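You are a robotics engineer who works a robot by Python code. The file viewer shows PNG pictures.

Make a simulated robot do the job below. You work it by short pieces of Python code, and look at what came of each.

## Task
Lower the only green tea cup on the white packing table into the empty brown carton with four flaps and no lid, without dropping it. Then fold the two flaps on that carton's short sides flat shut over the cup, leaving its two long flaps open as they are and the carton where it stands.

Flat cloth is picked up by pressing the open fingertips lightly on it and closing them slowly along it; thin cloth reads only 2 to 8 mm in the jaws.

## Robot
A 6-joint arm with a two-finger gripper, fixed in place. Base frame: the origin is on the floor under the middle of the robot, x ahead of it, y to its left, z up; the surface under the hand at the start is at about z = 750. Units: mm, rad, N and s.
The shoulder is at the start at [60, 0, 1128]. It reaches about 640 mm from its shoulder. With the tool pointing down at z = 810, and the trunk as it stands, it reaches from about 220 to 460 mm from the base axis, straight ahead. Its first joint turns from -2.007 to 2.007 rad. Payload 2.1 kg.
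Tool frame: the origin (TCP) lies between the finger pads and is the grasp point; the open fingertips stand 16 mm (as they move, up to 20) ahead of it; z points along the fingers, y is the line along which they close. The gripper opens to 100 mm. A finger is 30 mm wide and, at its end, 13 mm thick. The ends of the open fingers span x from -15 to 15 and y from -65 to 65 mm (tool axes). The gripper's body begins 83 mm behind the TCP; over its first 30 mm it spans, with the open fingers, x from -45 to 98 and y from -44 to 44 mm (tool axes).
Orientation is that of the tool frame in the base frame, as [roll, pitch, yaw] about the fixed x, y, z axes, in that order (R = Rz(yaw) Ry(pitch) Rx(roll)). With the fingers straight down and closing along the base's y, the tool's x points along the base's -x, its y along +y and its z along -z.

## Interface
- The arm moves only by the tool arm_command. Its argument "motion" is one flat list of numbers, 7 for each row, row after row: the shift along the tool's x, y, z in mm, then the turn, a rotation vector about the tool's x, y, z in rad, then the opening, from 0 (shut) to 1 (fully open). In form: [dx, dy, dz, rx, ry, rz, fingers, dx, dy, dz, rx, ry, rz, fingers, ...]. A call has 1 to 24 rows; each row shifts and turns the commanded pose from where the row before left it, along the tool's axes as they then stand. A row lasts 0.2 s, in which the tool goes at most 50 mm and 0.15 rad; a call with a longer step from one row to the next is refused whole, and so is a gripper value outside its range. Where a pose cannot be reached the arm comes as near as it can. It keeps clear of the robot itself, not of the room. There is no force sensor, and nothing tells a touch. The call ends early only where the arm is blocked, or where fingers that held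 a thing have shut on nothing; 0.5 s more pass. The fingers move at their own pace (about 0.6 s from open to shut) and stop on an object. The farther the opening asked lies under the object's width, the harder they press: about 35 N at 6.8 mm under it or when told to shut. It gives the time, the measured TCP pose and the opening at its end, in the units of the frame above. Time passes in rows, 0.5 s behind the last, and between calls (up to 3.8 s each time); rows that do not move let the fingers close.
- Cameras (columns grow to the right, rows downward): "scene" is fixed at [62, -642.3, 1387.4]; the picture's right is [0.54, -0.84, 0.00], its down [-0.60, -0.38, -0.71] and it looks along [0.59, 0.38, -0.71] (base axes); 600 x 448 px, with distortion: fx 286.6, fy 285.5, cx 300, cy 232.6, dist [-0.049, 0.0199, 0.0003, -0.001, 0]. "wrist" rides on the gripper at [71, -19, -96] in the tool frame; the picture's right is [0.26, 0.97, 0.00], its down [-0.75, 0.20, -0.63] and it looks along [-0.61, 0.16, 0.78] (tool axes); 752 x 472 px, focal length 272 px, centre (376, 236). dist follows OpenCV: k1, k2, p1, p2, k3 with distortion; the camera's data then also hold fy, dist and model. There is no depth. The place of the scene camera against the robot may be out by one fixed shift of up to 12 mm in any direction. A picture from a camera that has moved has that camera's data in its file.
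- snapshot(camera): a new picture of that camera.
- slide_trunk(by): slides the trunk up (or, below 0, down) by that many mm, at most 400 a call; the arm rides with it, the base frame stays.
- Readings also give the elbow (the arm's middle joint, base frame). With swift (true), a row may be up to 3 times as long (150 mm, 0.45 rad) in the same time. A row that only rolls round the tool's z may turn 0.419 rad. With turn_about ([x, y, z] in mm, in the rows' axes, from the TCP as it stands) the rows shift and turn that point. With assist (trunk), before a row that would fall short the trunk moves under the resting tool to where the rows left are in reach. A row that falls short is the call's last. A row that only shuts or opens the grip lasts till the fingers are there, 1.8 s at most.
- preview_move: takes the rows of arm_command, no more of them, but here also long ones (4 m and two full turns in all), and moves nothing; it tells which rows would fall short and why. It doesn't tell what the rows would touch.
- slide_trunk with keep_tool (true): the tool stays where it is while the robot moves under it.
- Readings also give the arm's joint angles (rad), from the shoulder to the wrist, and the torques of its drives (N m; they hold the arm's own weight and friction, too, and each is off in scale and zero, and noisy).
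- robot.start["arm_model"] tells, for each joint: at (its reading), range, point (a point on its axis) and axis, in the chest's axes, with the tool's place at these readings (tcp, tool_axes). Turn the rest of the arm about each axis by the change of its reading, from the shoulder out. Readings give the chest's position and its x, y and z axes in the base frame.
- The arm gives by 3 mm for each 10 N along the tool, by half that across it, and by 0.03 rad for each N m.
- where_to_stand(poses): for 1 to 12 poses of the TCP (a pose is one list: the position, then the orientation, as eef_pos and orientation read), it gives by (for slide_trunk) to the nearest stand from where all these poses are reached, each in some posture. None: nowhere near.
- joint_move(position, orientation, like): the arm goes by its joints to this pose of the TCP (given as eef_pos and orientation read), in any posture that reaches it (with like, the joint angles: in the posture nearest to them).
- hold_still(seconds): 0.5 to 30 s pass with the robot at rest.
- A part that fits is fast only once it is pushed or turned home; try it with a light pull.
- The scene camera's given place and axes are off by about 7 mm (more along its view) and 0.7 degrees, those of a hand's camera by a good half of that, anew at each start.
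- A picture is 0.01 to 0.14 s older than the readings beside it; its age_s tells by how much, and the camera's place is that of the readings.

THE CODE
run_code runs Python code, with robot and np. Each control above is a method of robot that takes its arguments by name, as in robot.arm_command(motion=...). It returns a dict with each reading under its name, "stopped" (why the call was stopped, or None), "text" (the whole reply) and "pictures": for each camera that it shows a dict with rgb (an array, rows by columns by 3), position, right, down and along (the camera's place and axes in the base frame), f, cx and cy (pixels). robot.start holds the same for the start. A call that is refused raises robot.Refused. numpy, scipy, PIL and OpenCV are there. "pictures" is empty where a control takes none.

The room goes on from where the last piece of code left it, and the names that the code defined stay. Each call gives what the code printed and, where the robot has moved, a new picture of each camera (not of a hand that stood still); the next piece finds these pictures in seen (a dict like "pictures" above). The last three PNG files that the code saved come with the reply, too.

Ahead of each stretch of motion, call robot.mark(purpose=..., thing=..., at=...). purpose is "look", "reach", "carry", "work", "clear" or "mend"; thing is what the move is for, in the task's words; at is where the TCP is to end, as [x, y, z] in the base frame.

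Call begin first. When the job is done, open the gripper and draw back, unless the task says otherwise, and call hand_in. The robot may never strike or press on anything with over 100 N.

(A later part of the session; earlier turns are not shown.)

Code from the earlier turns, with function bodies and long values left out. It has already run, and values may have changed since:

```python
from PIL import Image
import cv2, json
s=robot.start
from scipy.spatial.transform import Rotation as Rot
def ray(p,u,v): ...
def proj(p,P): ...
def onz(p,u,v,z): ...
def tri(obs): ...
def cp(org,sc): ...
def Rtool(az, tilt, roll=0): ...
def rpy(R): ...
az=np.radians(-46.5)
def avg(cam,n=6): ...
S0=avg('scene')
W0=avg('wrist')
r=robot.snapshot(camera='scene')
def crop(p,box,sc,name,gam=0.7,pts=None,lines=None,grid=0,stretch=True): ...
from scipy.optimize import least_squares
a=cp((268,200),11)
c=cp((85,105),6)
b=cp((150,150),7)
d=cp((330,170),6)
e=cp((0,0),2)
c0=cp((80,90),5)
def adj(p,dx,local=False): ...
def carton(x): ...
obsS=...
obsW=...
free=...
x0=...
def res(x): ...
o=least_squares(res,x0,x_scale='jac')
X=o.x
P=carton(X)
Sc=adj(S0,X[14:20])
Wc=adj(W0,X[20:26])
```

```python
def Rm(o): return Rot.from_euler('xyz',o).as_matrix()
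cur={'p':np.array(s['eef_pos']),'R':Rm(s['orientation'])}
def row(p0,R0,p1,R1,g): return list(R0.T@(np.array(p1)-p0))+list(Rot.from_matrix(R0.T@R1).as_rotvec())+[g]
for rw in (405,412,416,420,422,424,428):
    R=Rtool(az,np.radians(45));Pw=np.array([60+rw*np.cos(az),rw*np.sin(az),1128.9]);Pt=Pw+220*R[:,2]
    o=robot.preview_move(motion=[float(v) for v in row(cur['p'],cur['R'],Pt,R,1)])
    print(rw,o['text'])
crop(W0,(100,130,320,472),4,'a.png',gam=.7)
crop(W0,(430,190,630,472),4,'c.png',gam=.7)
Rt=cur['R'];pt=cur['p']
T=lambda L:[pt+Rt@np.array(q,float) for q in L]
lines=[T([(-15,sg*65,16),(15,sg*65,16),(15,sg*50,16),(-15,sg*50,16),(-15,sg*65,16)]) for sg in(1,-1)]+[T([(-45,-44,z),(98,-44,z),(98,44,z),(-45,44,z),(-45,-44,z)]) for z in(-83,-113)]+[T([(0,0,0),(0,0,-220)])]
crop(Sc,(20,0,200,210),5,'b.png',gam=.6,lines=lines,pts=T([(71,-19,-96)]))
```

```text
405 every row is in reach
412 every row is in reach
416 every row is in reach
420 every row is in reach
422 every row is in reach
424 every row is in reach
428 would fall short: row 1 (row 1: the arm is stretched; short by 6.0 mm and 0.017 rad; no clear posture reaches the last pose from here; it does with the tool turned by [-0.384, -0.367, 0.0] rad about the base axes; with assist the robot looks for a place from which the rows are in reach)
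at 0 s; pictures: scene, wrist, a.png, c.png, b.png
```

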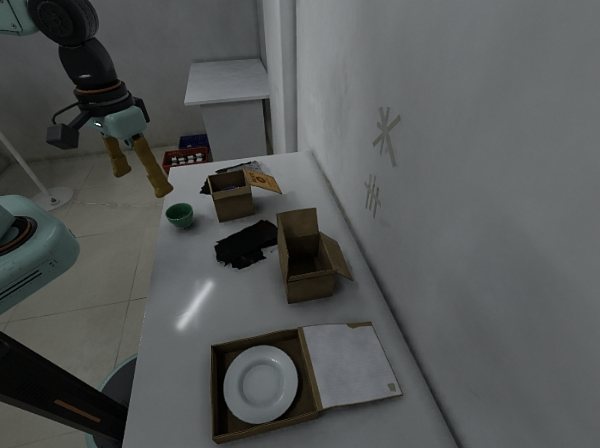

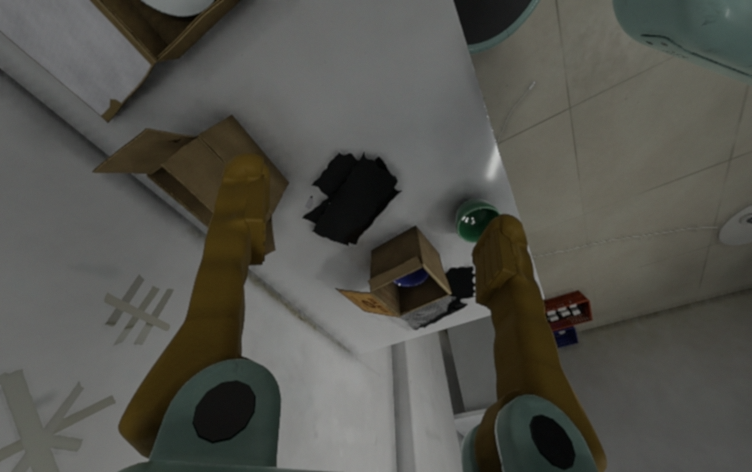

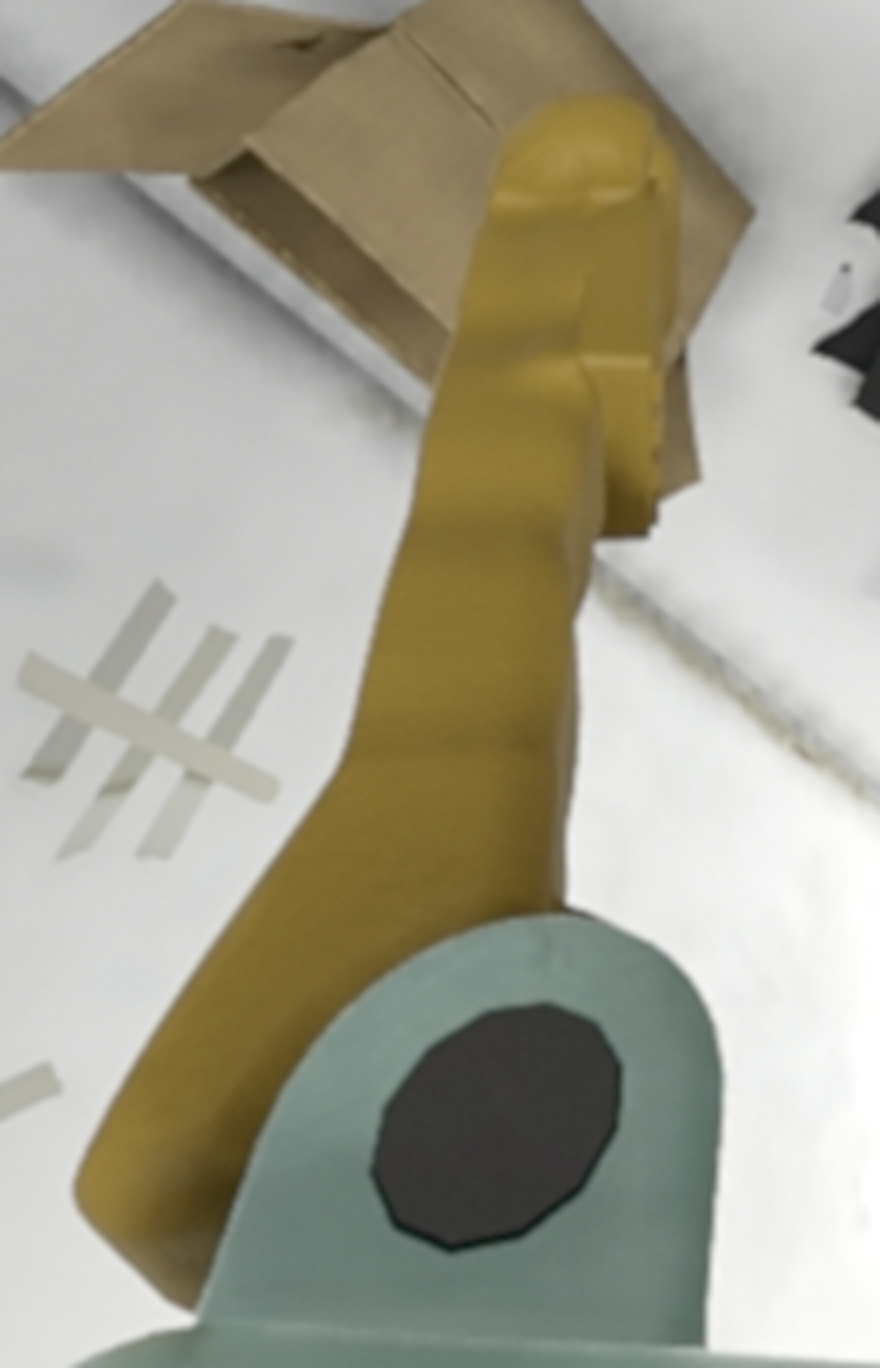

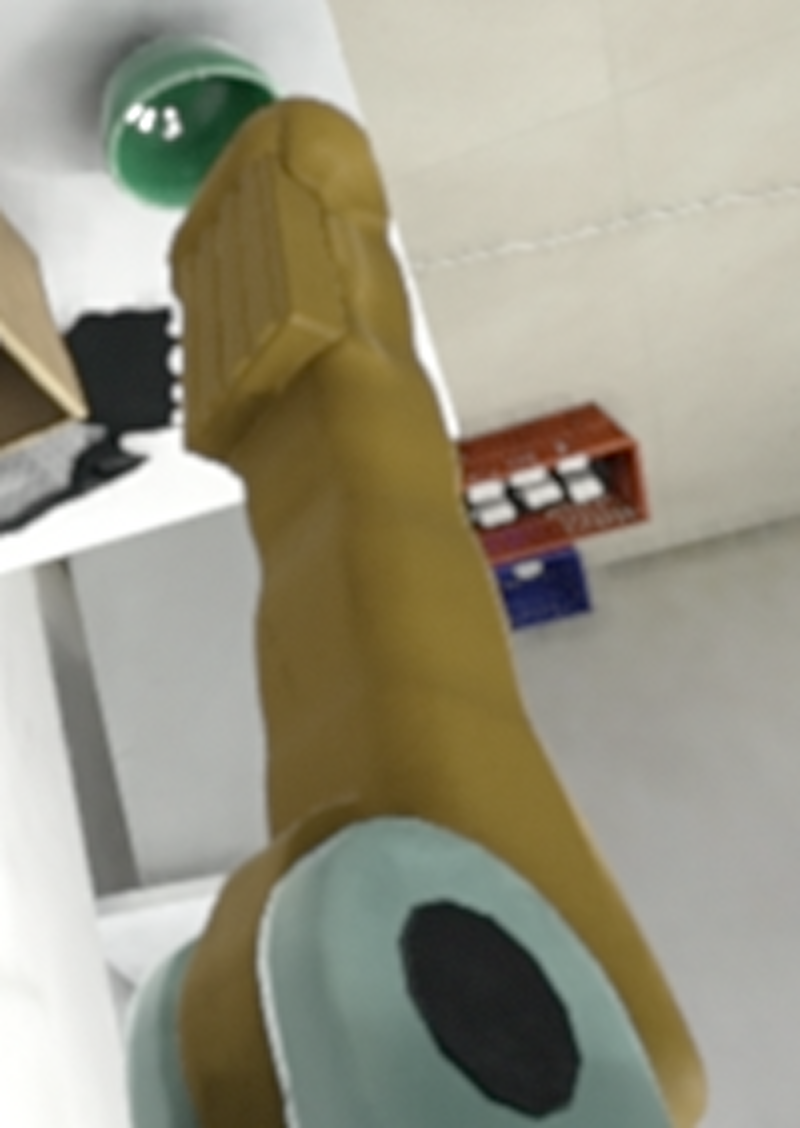

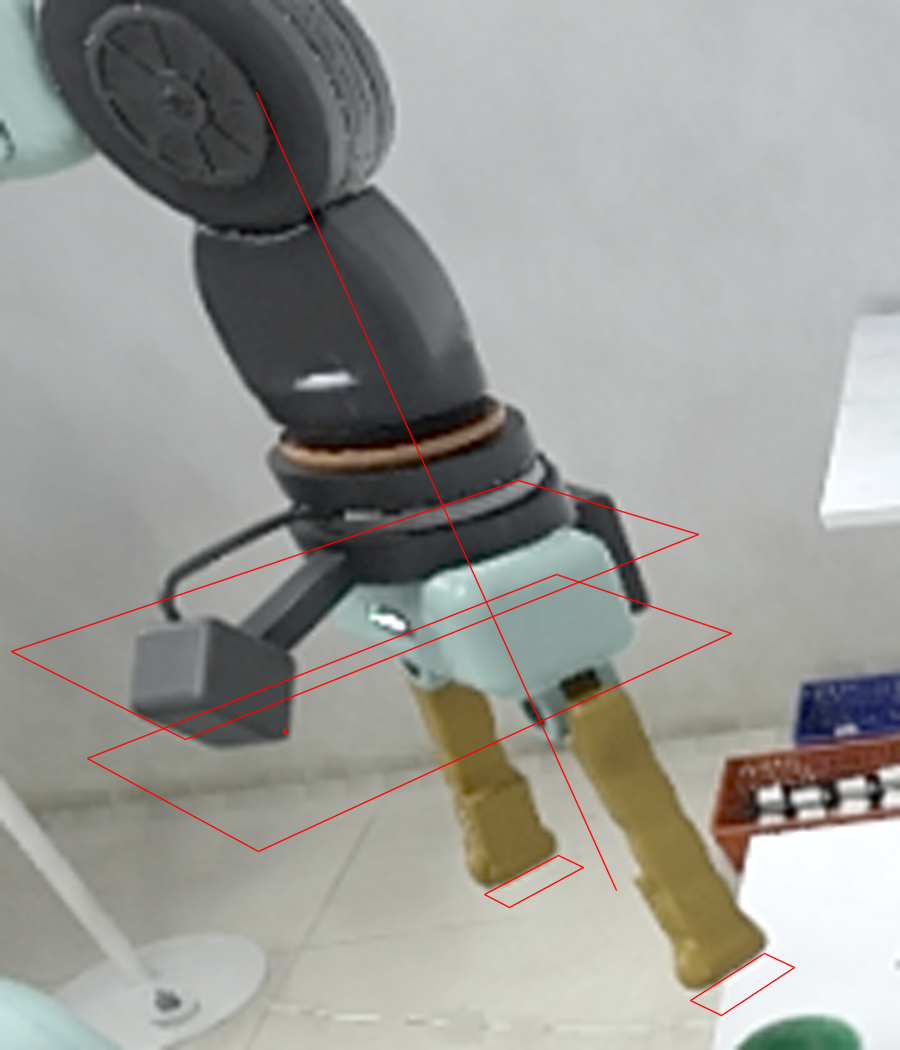

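```python
def totool(p,pt,Rt):
    q=dict(p);q['position']=Rt.T@(p['position']-pt)
    for k in('right','down','along'): q[k]=Rt.T@p[k]
    return q
Wt=totool(W0,pt,Rt);print({k:Wt[k] for k in('position','right','down','along')})
def mir(p):
    q=dict(p)
    for k in('position','right','down','along'): q[k]=p[k]*np.array([1,-1,1])
    return q
l=cp((100,130),4);rr=cp((430,190),4)
FF=[('padrear+x',(650,362),(295,320)),('padrear-x',(655,530),(187,440)),('padfront+x',(652,185),(278,150)),('padrearback+x',(585,360),(340,335)),('disc',(497,1127),(490,1008)),('outer',(75,1185),(705,1090)),('kink',(345,755),(525,710)),('tip',(600,95),(300,98)),('tipouter',(490,200),(388,222))]
for n,p1,p2 in FF:
    print(n,tri([(mir(Wt),l(*p1)),(Wt,rr(*p2))]))
a2=cp((160,195),24);c2=cp((445,190),16)
rimS=[a2(*q) for q in[(130,440),(200,315),(350,225),(540,185),(700,215),(775,330),(735,430),(600,540),(420,595),(260,595),(165,535)]]
rimW=[c2(*q) for q in[(195,600),(230,470),(330,365),(480,290),(650,255),(800,295),(875,385),(215,720),(300,805),(450,840)]]
def rres(x):
    r=[]
    for p,L in((Sc,rimS),(Wc,rimW)):
        for q in L: r.append(np.linalg.norm(onz(p,*q,x[2])[:2]-x[:2])-x[3])
    return r
o=least_squares(rres,[425,35,808,38]);print(o.x,np.round(o.fun,1));cup=o.x
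th=np.linspace(0,2*np.pi,40)
circ=lambda c,z,r:np.stack([c[0]+r*np.cos(th),c[1]+r*np.sin(th),z+0*th],1)
L=[circ(cup,cup[2],cup[3]),circ(cup,cup[2]-20,cup[3]-3),circ(cup,cup[2]-40,cup[3]-11),circ(cup,752,18)]
crop(Sc,(160,195,200,235),24,'a.png',gam=.7,lines=L)
crop(Wc,(445,190,510,250),16,'c.png',gam=.8,lines=L)
```

```text
{'position': array([ 70.885, -19.599, -96.218]), 'right': array([ 0.259,  0.966, -0.002]), 'down': array([-0.75 ,  0.2  , -0.631]), 'along': array([-0.609,  0.165,  0.776])}
padrear+x (array([ 17.6,  39.5, -32. ]), [0.1, 0.1])
padrear-x (array([ -0.5,  39.2, -31.4]), [0.1, 0.1])
padfront+x (array([18.4, 46.7, -8. ]), [0.5, 0.5])
padrearback+x (array([ 17.1,  43.8, -32.5]), [0.0, 0.0])
disc (array([ 17.5,  30.3, -80.4]), [0.1, 0.1])
outer (array([ 13.9,  44.9, -82.3]), [0.0, 0.0])
kink (array([ 15.5,  44.2, -63.9]), [0.4, 0.4])
tip (array([17.2, 56.6,  7.5]), [0.1, 0.1])
tipouter (array([ 16.7,  58.1, -13.6]), [0.3, 0.3])
[425.786  36.13  809.888  41.397] [-0.9 -0.3  0.   0.7  0.9 -0.2 -0.7 -0.   0.1  1.  -0.8 -1.4  0.2  0.4  0.1  1.4  0.8 -1.2 -0.5  0.3  0.3]
at 0 s; pictures: a.png, c.png
```

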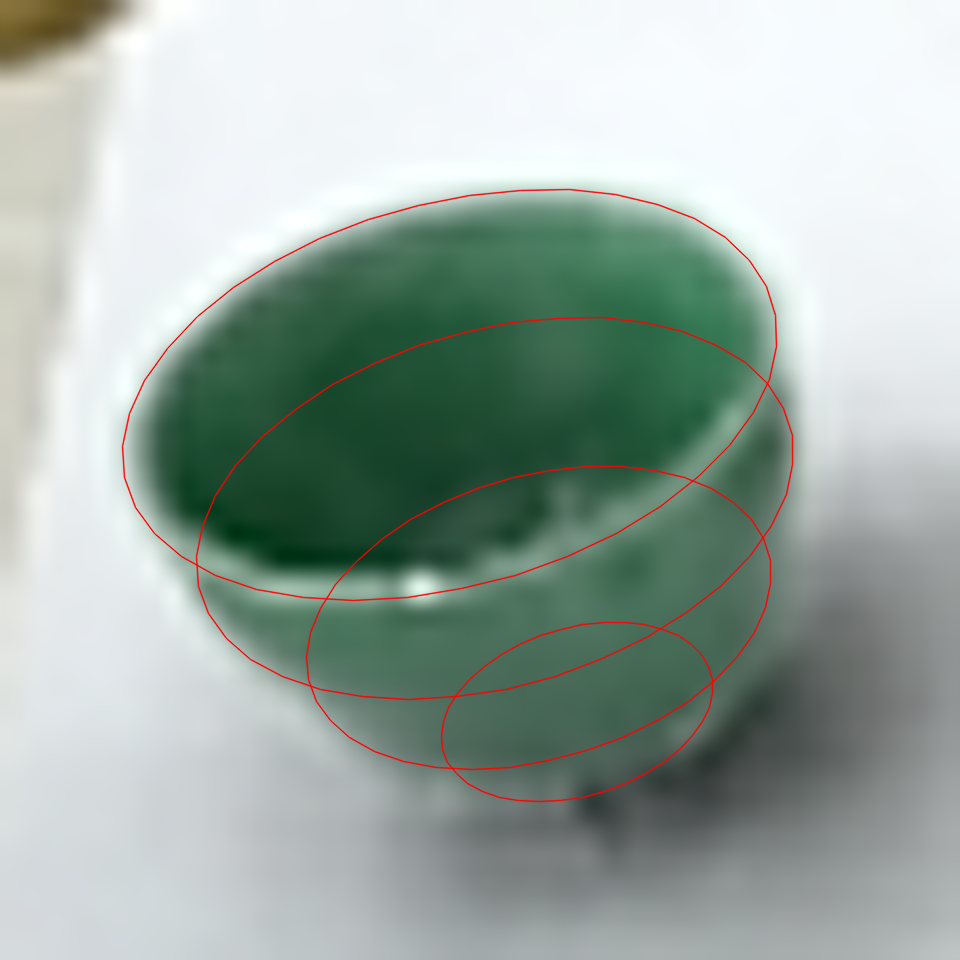

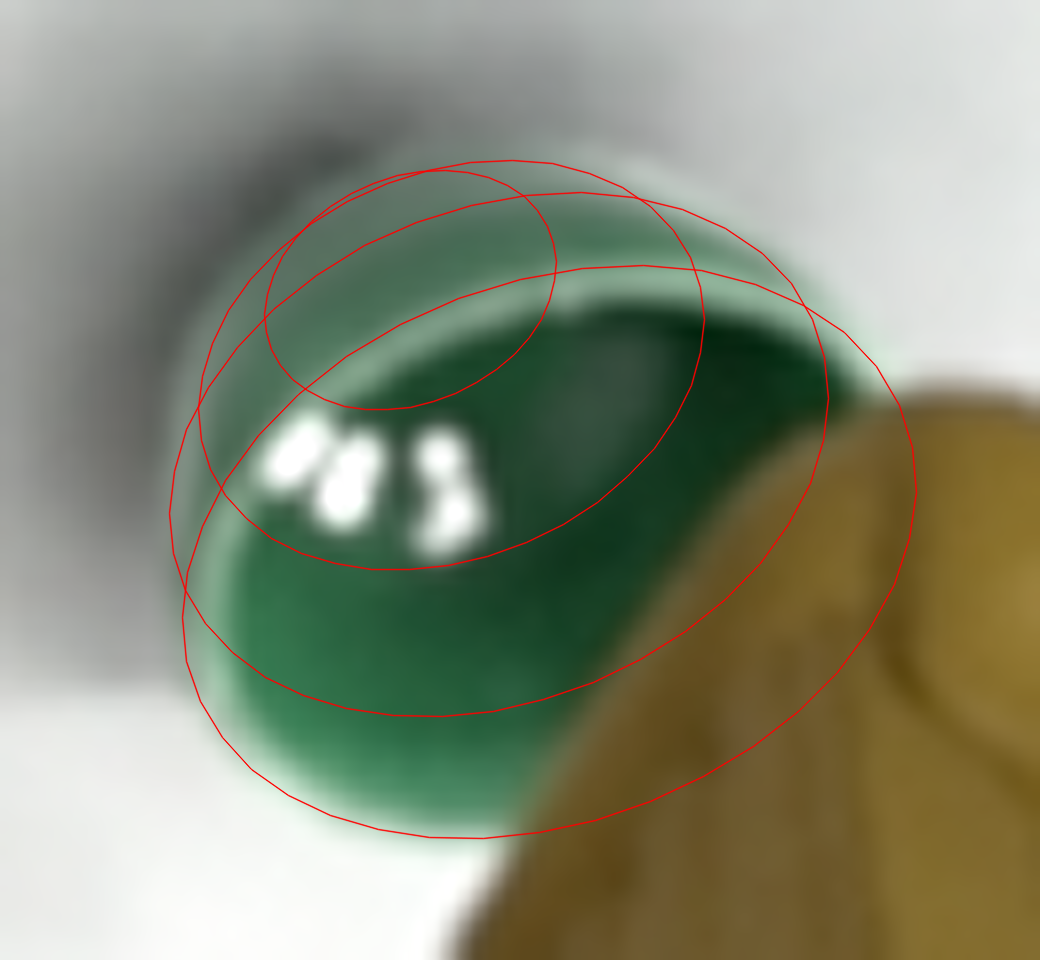

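```python
AM=s['arm_model'];q0=np.array(AM['at']);PTS=np.array(AM['point']);AX=np.array(AM['axis']);RG=np.array(AM['range'])
JI=[0,1,3,4,5,6]
def fk(q,zc,full=False):
    R=np.eye(3);t=np.zeros(3);pts=[]
    for i in JI:
        pts.append(R@PTS[i]+t+[0,0,zc])
        Ri=Rot.from_rotvec(AX[i]/np.linalg.norm(AX[i])*(q[i]-q0[i])).as_matrix()
        t=t+R@(PTS[i]-Ri@PTS[i]);R=R@Ri
    p=R@np.array(AM['tcp'])+t+[0,0,zc];Rr=R@np.array(AM['tool_axes']).T
    return (p,Rr,pts) if full else (p,Rr)
def ik(p,R,zc,qi):
    def f(x):
        q=np.zeros(7);q[JI]=x;pp,RR=fk(q,zc)
        return np.r_[pp-p,200*Rot.from_matrix(R.T@RR).as_rotvec(),0.01*(x-np.array(qi)[JI])]
    o=least_squares(f,np.array(qi,float)[JI]);q=np.zeros(7);q[JI]=o.x
    return q,np.linalg.norm(o.fun[:6])
for dl in(-10,-7,-5,0,5,7,10):
    R=Rtool(np.radians(-45.8+dl),np.radians(45),np.pi);Pt=np.array([60+572*np.cos(az),572*np.sin(az),813])
    print(dl,ik(Pt,R,972,[.8,1.1,0,.7,0,.6,-3]))
print(fk([.827,.243,0,1.447,0,1.454,-2.4],1128)[1][:,0])
crop(Sc,(0,170,200,448),4,'a.png',gam=.6,lines=[[(60,0,1128),(60,0,1028),(60,0,750)],circ((60,0),1028,50),circ((60,0),950,100),[(0,0,0),(0,0,1000)]])
crop(Wc,(420,0,752,200),3,'c.png',gam=.7,lines=[circ((60,0),1028,100),circ((60,0),950,100)])
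```

```text
-10 (array([ 0.752,  1.293,  0.   ,  0.596, -0.33 ,  0.503, -2.692]), np.float64(1.0493598202014994e-06))
-7 (array([ 0.771,  1.272,  0.   ,  0.639, -0.241,  0.462, -2.818]), np.float64(7.497954809713683e-07))
-5 (array([ 0.784,  1.264,  0.   ,  0.657, -0.17 ,  0.444, -2.914]), np.float64(4.746313471451733e-07))
0 (array([ 0.816,  1.257,  0.   ,  0.672,  0.028,  0.428, -3.179]), np.float64(4.1434501996154173e-07))
5 (array([ 0.849,  1.269,  0.   ,  0.645,  0.22 ,  0.456, -3.437]), np.float64(1.2236362091192368e-06))
7 (array([ 0.861,  1.28 ,  0.   ,  0.622,  0.285,  0.479, -3.527]), np.float64(1.4822131655549355e-06))
10 (array([ 0.88 ,  1.306,  0.   ,  0.568,  0.363,  0.527, -3.641]), np.float64(1.7058047796573856e-06))
[ 0.002 -1.    -0.002]
at 0 s; pictures: a.png, c.png
```

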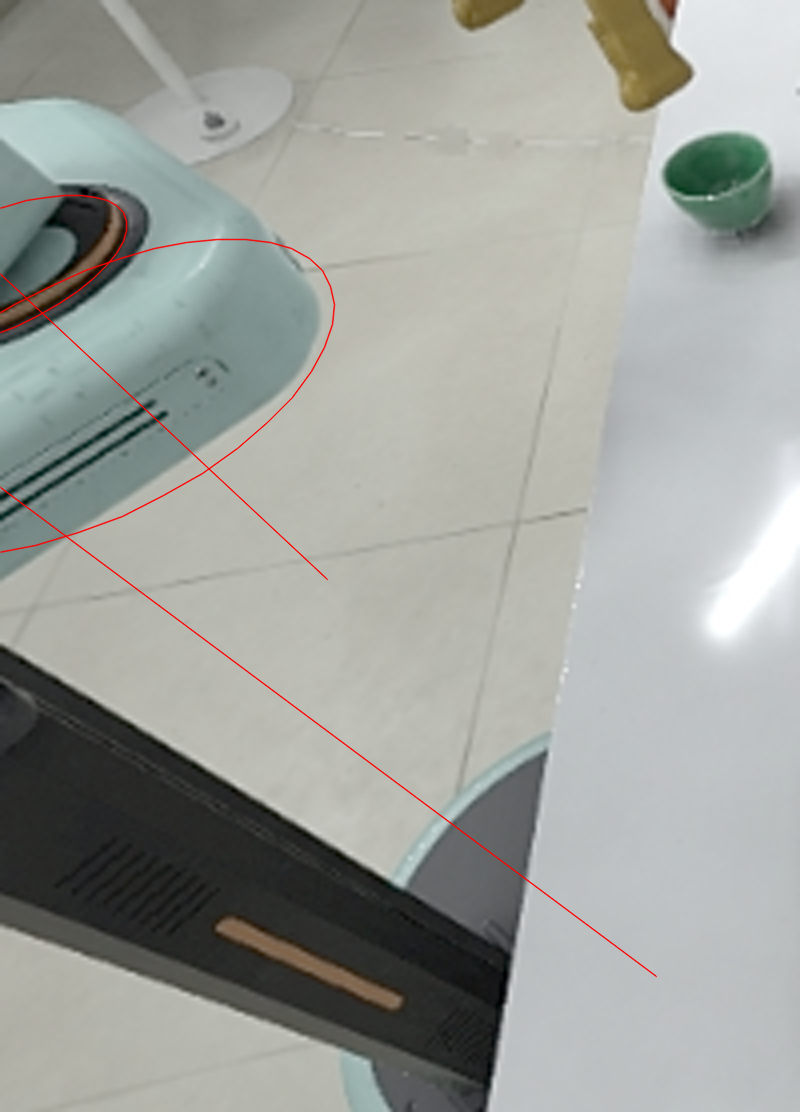

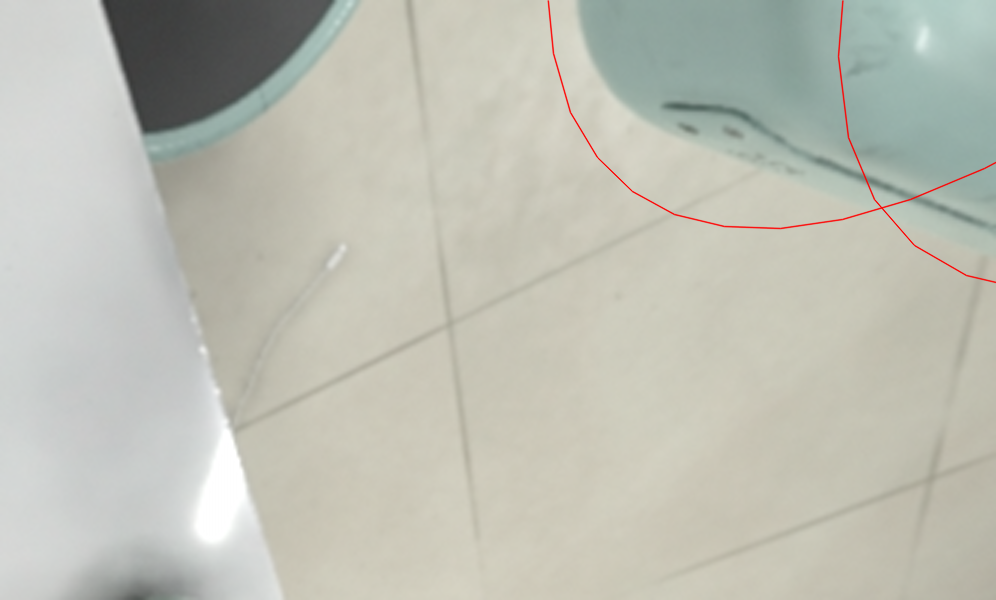

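```python
from scipy.spatial.transform import Slerp
from scipy.interpolate import PchipInterpolator
LOG=[]
def upd(r):
    cur['p']=np.array(r['eef_pos'],float);cur['R']=Rm(r['orientation']);cur['q']=np.array(r['joint angles']);cur['zc']=r['chest position'][2];cur['w']=r['grip_width']
    print('t',r['time'],'p',r['eef_pos'],'o',r['orientation'],'w',r['grip_width'],'q',r['joint angles'],'tq',r['joint torques'],'zc',cur['zc'],'stopped',r['stopped'])
upd(s);cur['g']=1.0
def plan(wps,step=30,rstep=0.11,ease=True,n=None):
    W=[(cur['p'],cur['R'],cur['g'])]+[(np.array(p,float),R,g) for p,R,g in wps]
    d=[max(np.linalg.norm(b[0]-a[0])/step,Rot.from_matrix(a[1].T@b[1]).magnitude()/rstep,1e-3) for a,b in zip(W,W[1:])]
    t=np.r_[0,np.cumsum(d)]
    if n is None: n=int(np.ceil(t[-1]))+(2 if ease else 0)
    w=np.ones(n)
    if ease and n>=3:
        w[0]=w[-1]=.35
        if n>=6: w[1]=w[-2]=.75
    ts=np.clip(np.cumsum(w)/w.sum()*t[-1],0,t[-1])
    Pp=PchipInterpolator(t,np.array([x[0] for x in W]))(ts);Rr=Slerp(t,Rot.from_matrix([x[1] for x in W]))(ts).as_matrix();G=np.interp(ts,t,[x[2] for x in W])
    return list(zip(Pp,Rr,G))
def rows(path):
    p,R=cur['p'],cur['R'];m=[]
    for p1,R1,g in path: m+=row(p,R,p1,R1,g);p,R=p1,R1
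    return [float(v) for v in m]
def check(path,every=1,prev=True):
    q=cur['q']
    for i,(p,R,g) in enumerate(path):
        q,e=ik(p,R,cur['zc'],q)
        if i%every==0 or i==len(path)-1: print(i,p.round(0),q[JI].round(2),round(e,2),'wd',np.linalg.norm(p-220*R[:,2]-[60,0,cur['zc']]).round(1))
    if prev: print(len(path),robot.preview_move(motion=rows(path))['text'])
def go(path,**k):
    r=robot.arm_command(motion=rows(path),**k);upd(r);cur['g']=float(path[-1][2])
    print('err',(cur['p']-path[-1][0]).round(1),Rot.from_matrix(path[-1][1].T@cur['R']).as_rotvec().round(3))
    LOG.append(r);return r
def frame(X):
    u=np.array([np.cos(X[2]),np.sin(X[2]),0]);return np.array([X[0],X[1],0]),u,np.array([-u[1],u[0],0])
C0,U,V=frame(X);Z=np.array([0,0,1.])
def cw(u,v,z): return C0+u*U+v*V+z*Z
def wc(p): p=np.array(p)-C0;return np.array([p@U,p@V,p[2]])
D=np.radians
R1=Rtool(D(-51),D(32),np.pi)
pth=plan([(cw(-52,0,978),R1,.6)],rstep=.125)
check(pth)
```

```text
t 0.0 p [253.3, -209.6, 1118.6] o [-3.141, -0.001, 3.141] w 99.8 q [0.827, 0.243, 0.0, 1.447, 0.0, 1.454, -0.827] tq [-0.33, -4.95, 0.19, -2.61, 0.02, 0.0, 0.01] zc 1128.9 stopped None
0 [ 256. -213. 1116.] [ 0.82  0.26  1.45 -0.01  1.44 -0.85] 0.0 wd 355.0
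1 [ 263. -219. 1111.] [ 0.8   0.29  1.43 -0.04  1.41 -0.92] 0.0 wd 357.0
2 [ 271. -228. 1103.] [ 0.77  0.33  1.41 -0.07  1.37 -1.  ] 0.0 wd 359.5
3 [ 280. -236. 1096.] [ 0.75  0.37  1.39 -0.1   1.34 -1.08] 0.0 wd 361.6
4 [ 288. -245. 1089.] [ 0.74  0.4   1.37 -0.13  1.29 -1.17] 0.0 wd 363.3
5 [ 296. -253. 1081.] [ 0.72  0.44  1.36 -0.16  1.25 -1.26] 0.0 wd 364.8
6 [ 305. -262. 1074.] [ 0.71  0.47  1.35 -0.19  1.2  -1.35] 0.0 wd 366.0
7 [ 313. -270. 1067.] [ 0.7   0.51  1.34 -0.22  1.15 -1.44] 0.0 wd 367.0
8 [ 322. -279. 1059.] [ 0.69  0.54  1.33 -0.24  1.1  -1.53] 0.0 wd 367.9
9 [ 330. -287. 1052.] [ 0.69  0.57  1.32 -0.26  1.04 -1.62] 0.0 wd 368.8
10 [ 339. -296. 1045.] [ 0.69  0.6   1.31 -0.28  0.99 -1.72] 0.0 wd 369.7
11 [ 347. -304. 1037.] [ 0.69  0.64  1.3  -0.29  0.93 -1.82] 0.0 wd 370.8
12 [ 356. -313. 1030.] [ 0.7   0.67  1.29 -0.3   0.87 -1.93] 0.0 wd 372.2
13 [ 364. -321. 1023.] [ 0.7   0.71  1.27 -0.31  0.82 -2.04] 0.0 wd 374.0
14 [ 373. -330. 1015.] [ 0.71  0.75  1.25 -0.3   0.76 -2.17] 0.0 wd 376.4
15 [ 381. -339. 1008.] [ 0.72  0.79  1.21 -0.29  0.71 -2.3 ] 0.0 wd 379.4
16 [ 390. -347. 1001.] [ 0.74  0.84  1.17 -0.26  0.67 -2.44] 0.0 wd 383.2
17 [ 398. -356.  993.] [ 0.75  0.89  1.12 -0.22  0.64 -2.6 ] 0.0 wd 388.0
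18 [ 407. -364.  986.] [ 0.77  0.95  1.05 -0.17  0.62 -2.77] 0.0 wd 393.8
19 [ 413. -371.  981.] [ 0.78  1.    0.98 -0.12  0.61 -2.91] 0.0 wd 398.8
20 [ 416. -374.  978.] [ 0.79  1.03  0.95 -0.1   0.61 -2.97] 0.0 wd 401.4
21 every row is in reach
at 0 s; pictures: scene, wrist
```

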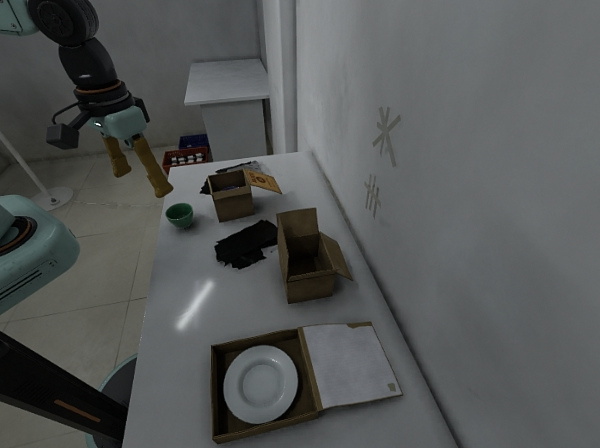

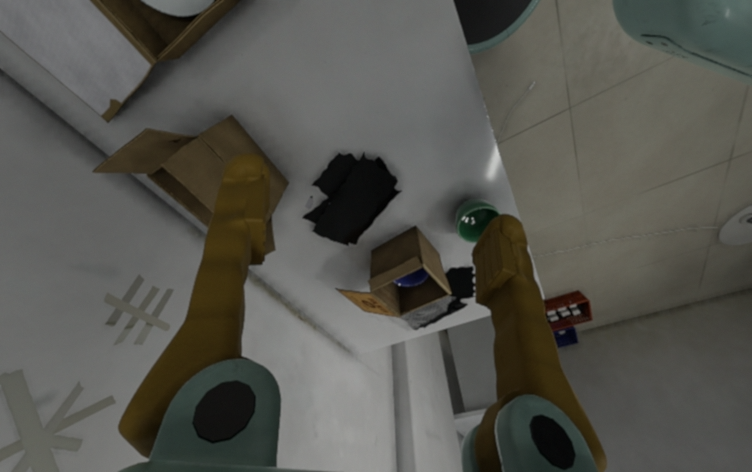

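```python
R1=Rtool(D(-51),D(36),np.pi)
pth=plan([(cw(-54,0,980),R1,.6)],rstep=.125)
print(robot.preview_move(motion=rows(pth))['text'])
robot.mark(purpose="reach",thing="upright long flap of the brown carton",at=[float(v) for v in cw(-23,0,935)])
r=go(pth)
VIEWS=[dict(S=S0,W=W0,p=pt,R=Rt,w=99.8)]
def look():
    v=dict(S=avg('scene',4),W=avg('wrist',4),p=cur['p'].copy(),R=cur['R'].copy(),w=cur['w']);VIEWS.append(v);return v
v=look()
crop(v['W'],(100,0,652,472),2.5,'a.png',gam=.6)
crop(v['S'],(200,110,360,310),6,'b.png',gam=.55)
```

```text
every row is in reach
t 4.8 p [414.4, -373.4, 979.6] o [3.138, -0.629, -0.892] w 58.9 q [0.782, 0.951, 0.0, 1.131, -0.157, 0.436, -2.911] tq [-0.49, -9.06, 0.16, -2.96, -0.09, -0.81, 0.07] zc 1128.9 stopped None
err [-0.1 -1.3 -0.4] [-0.005  0.001  0.002]
at 5 s; pictures: scene, wrist, a.png, b.png
```

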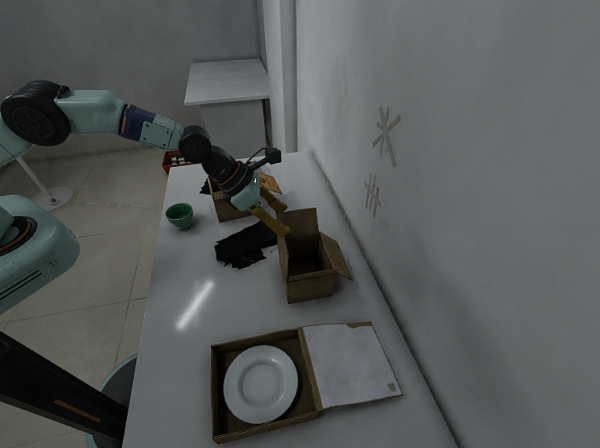

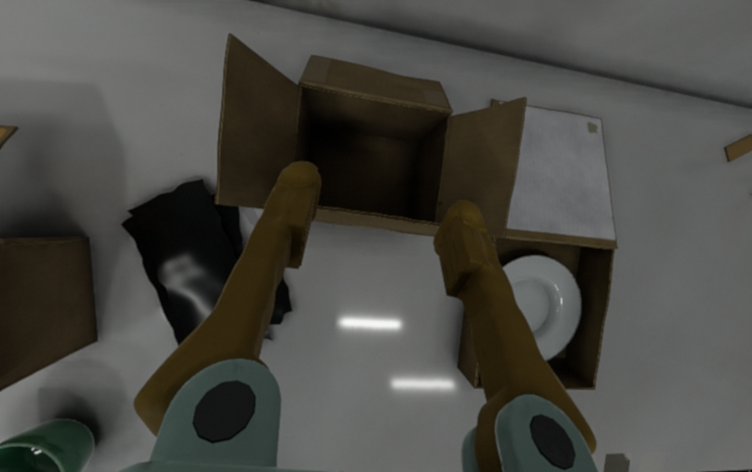

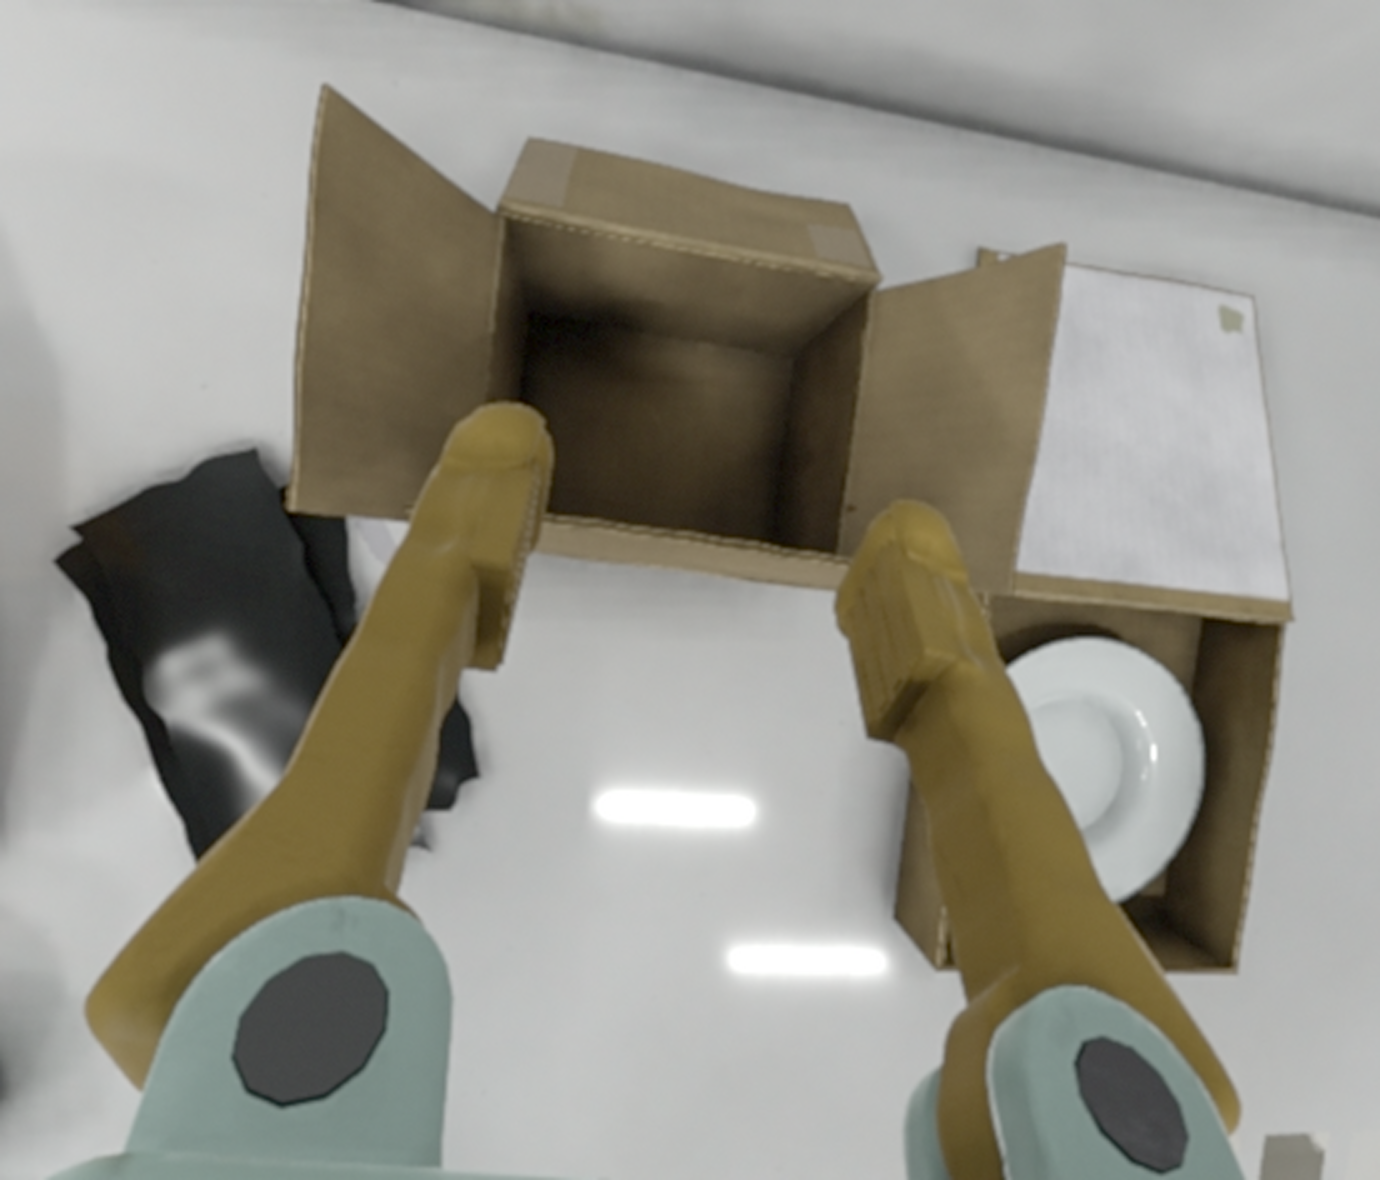

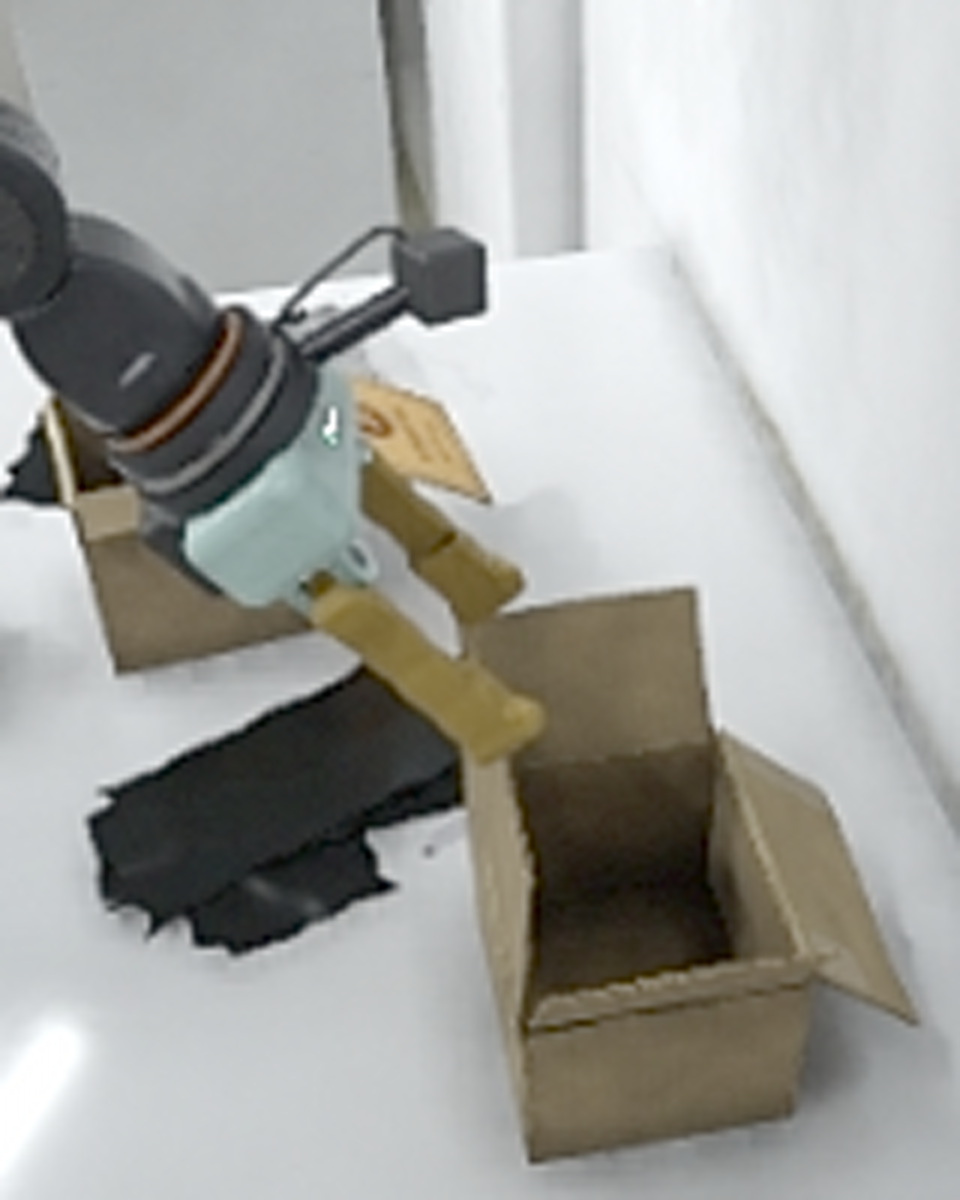

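```python
W1=VIEWS[1]['W'];S1=VIEWS[1]['S']
crop(W1,(205,20,385,240),6,'a.png',gam=.5)
crop(W1,(380,60,560,280),6,'b.png',gam=.5)
crop(W1,(0,110,320,472),4,'c.png',gam=.6)
```

```text
at 5 s; pictures: a.png, b.png, c.png
```

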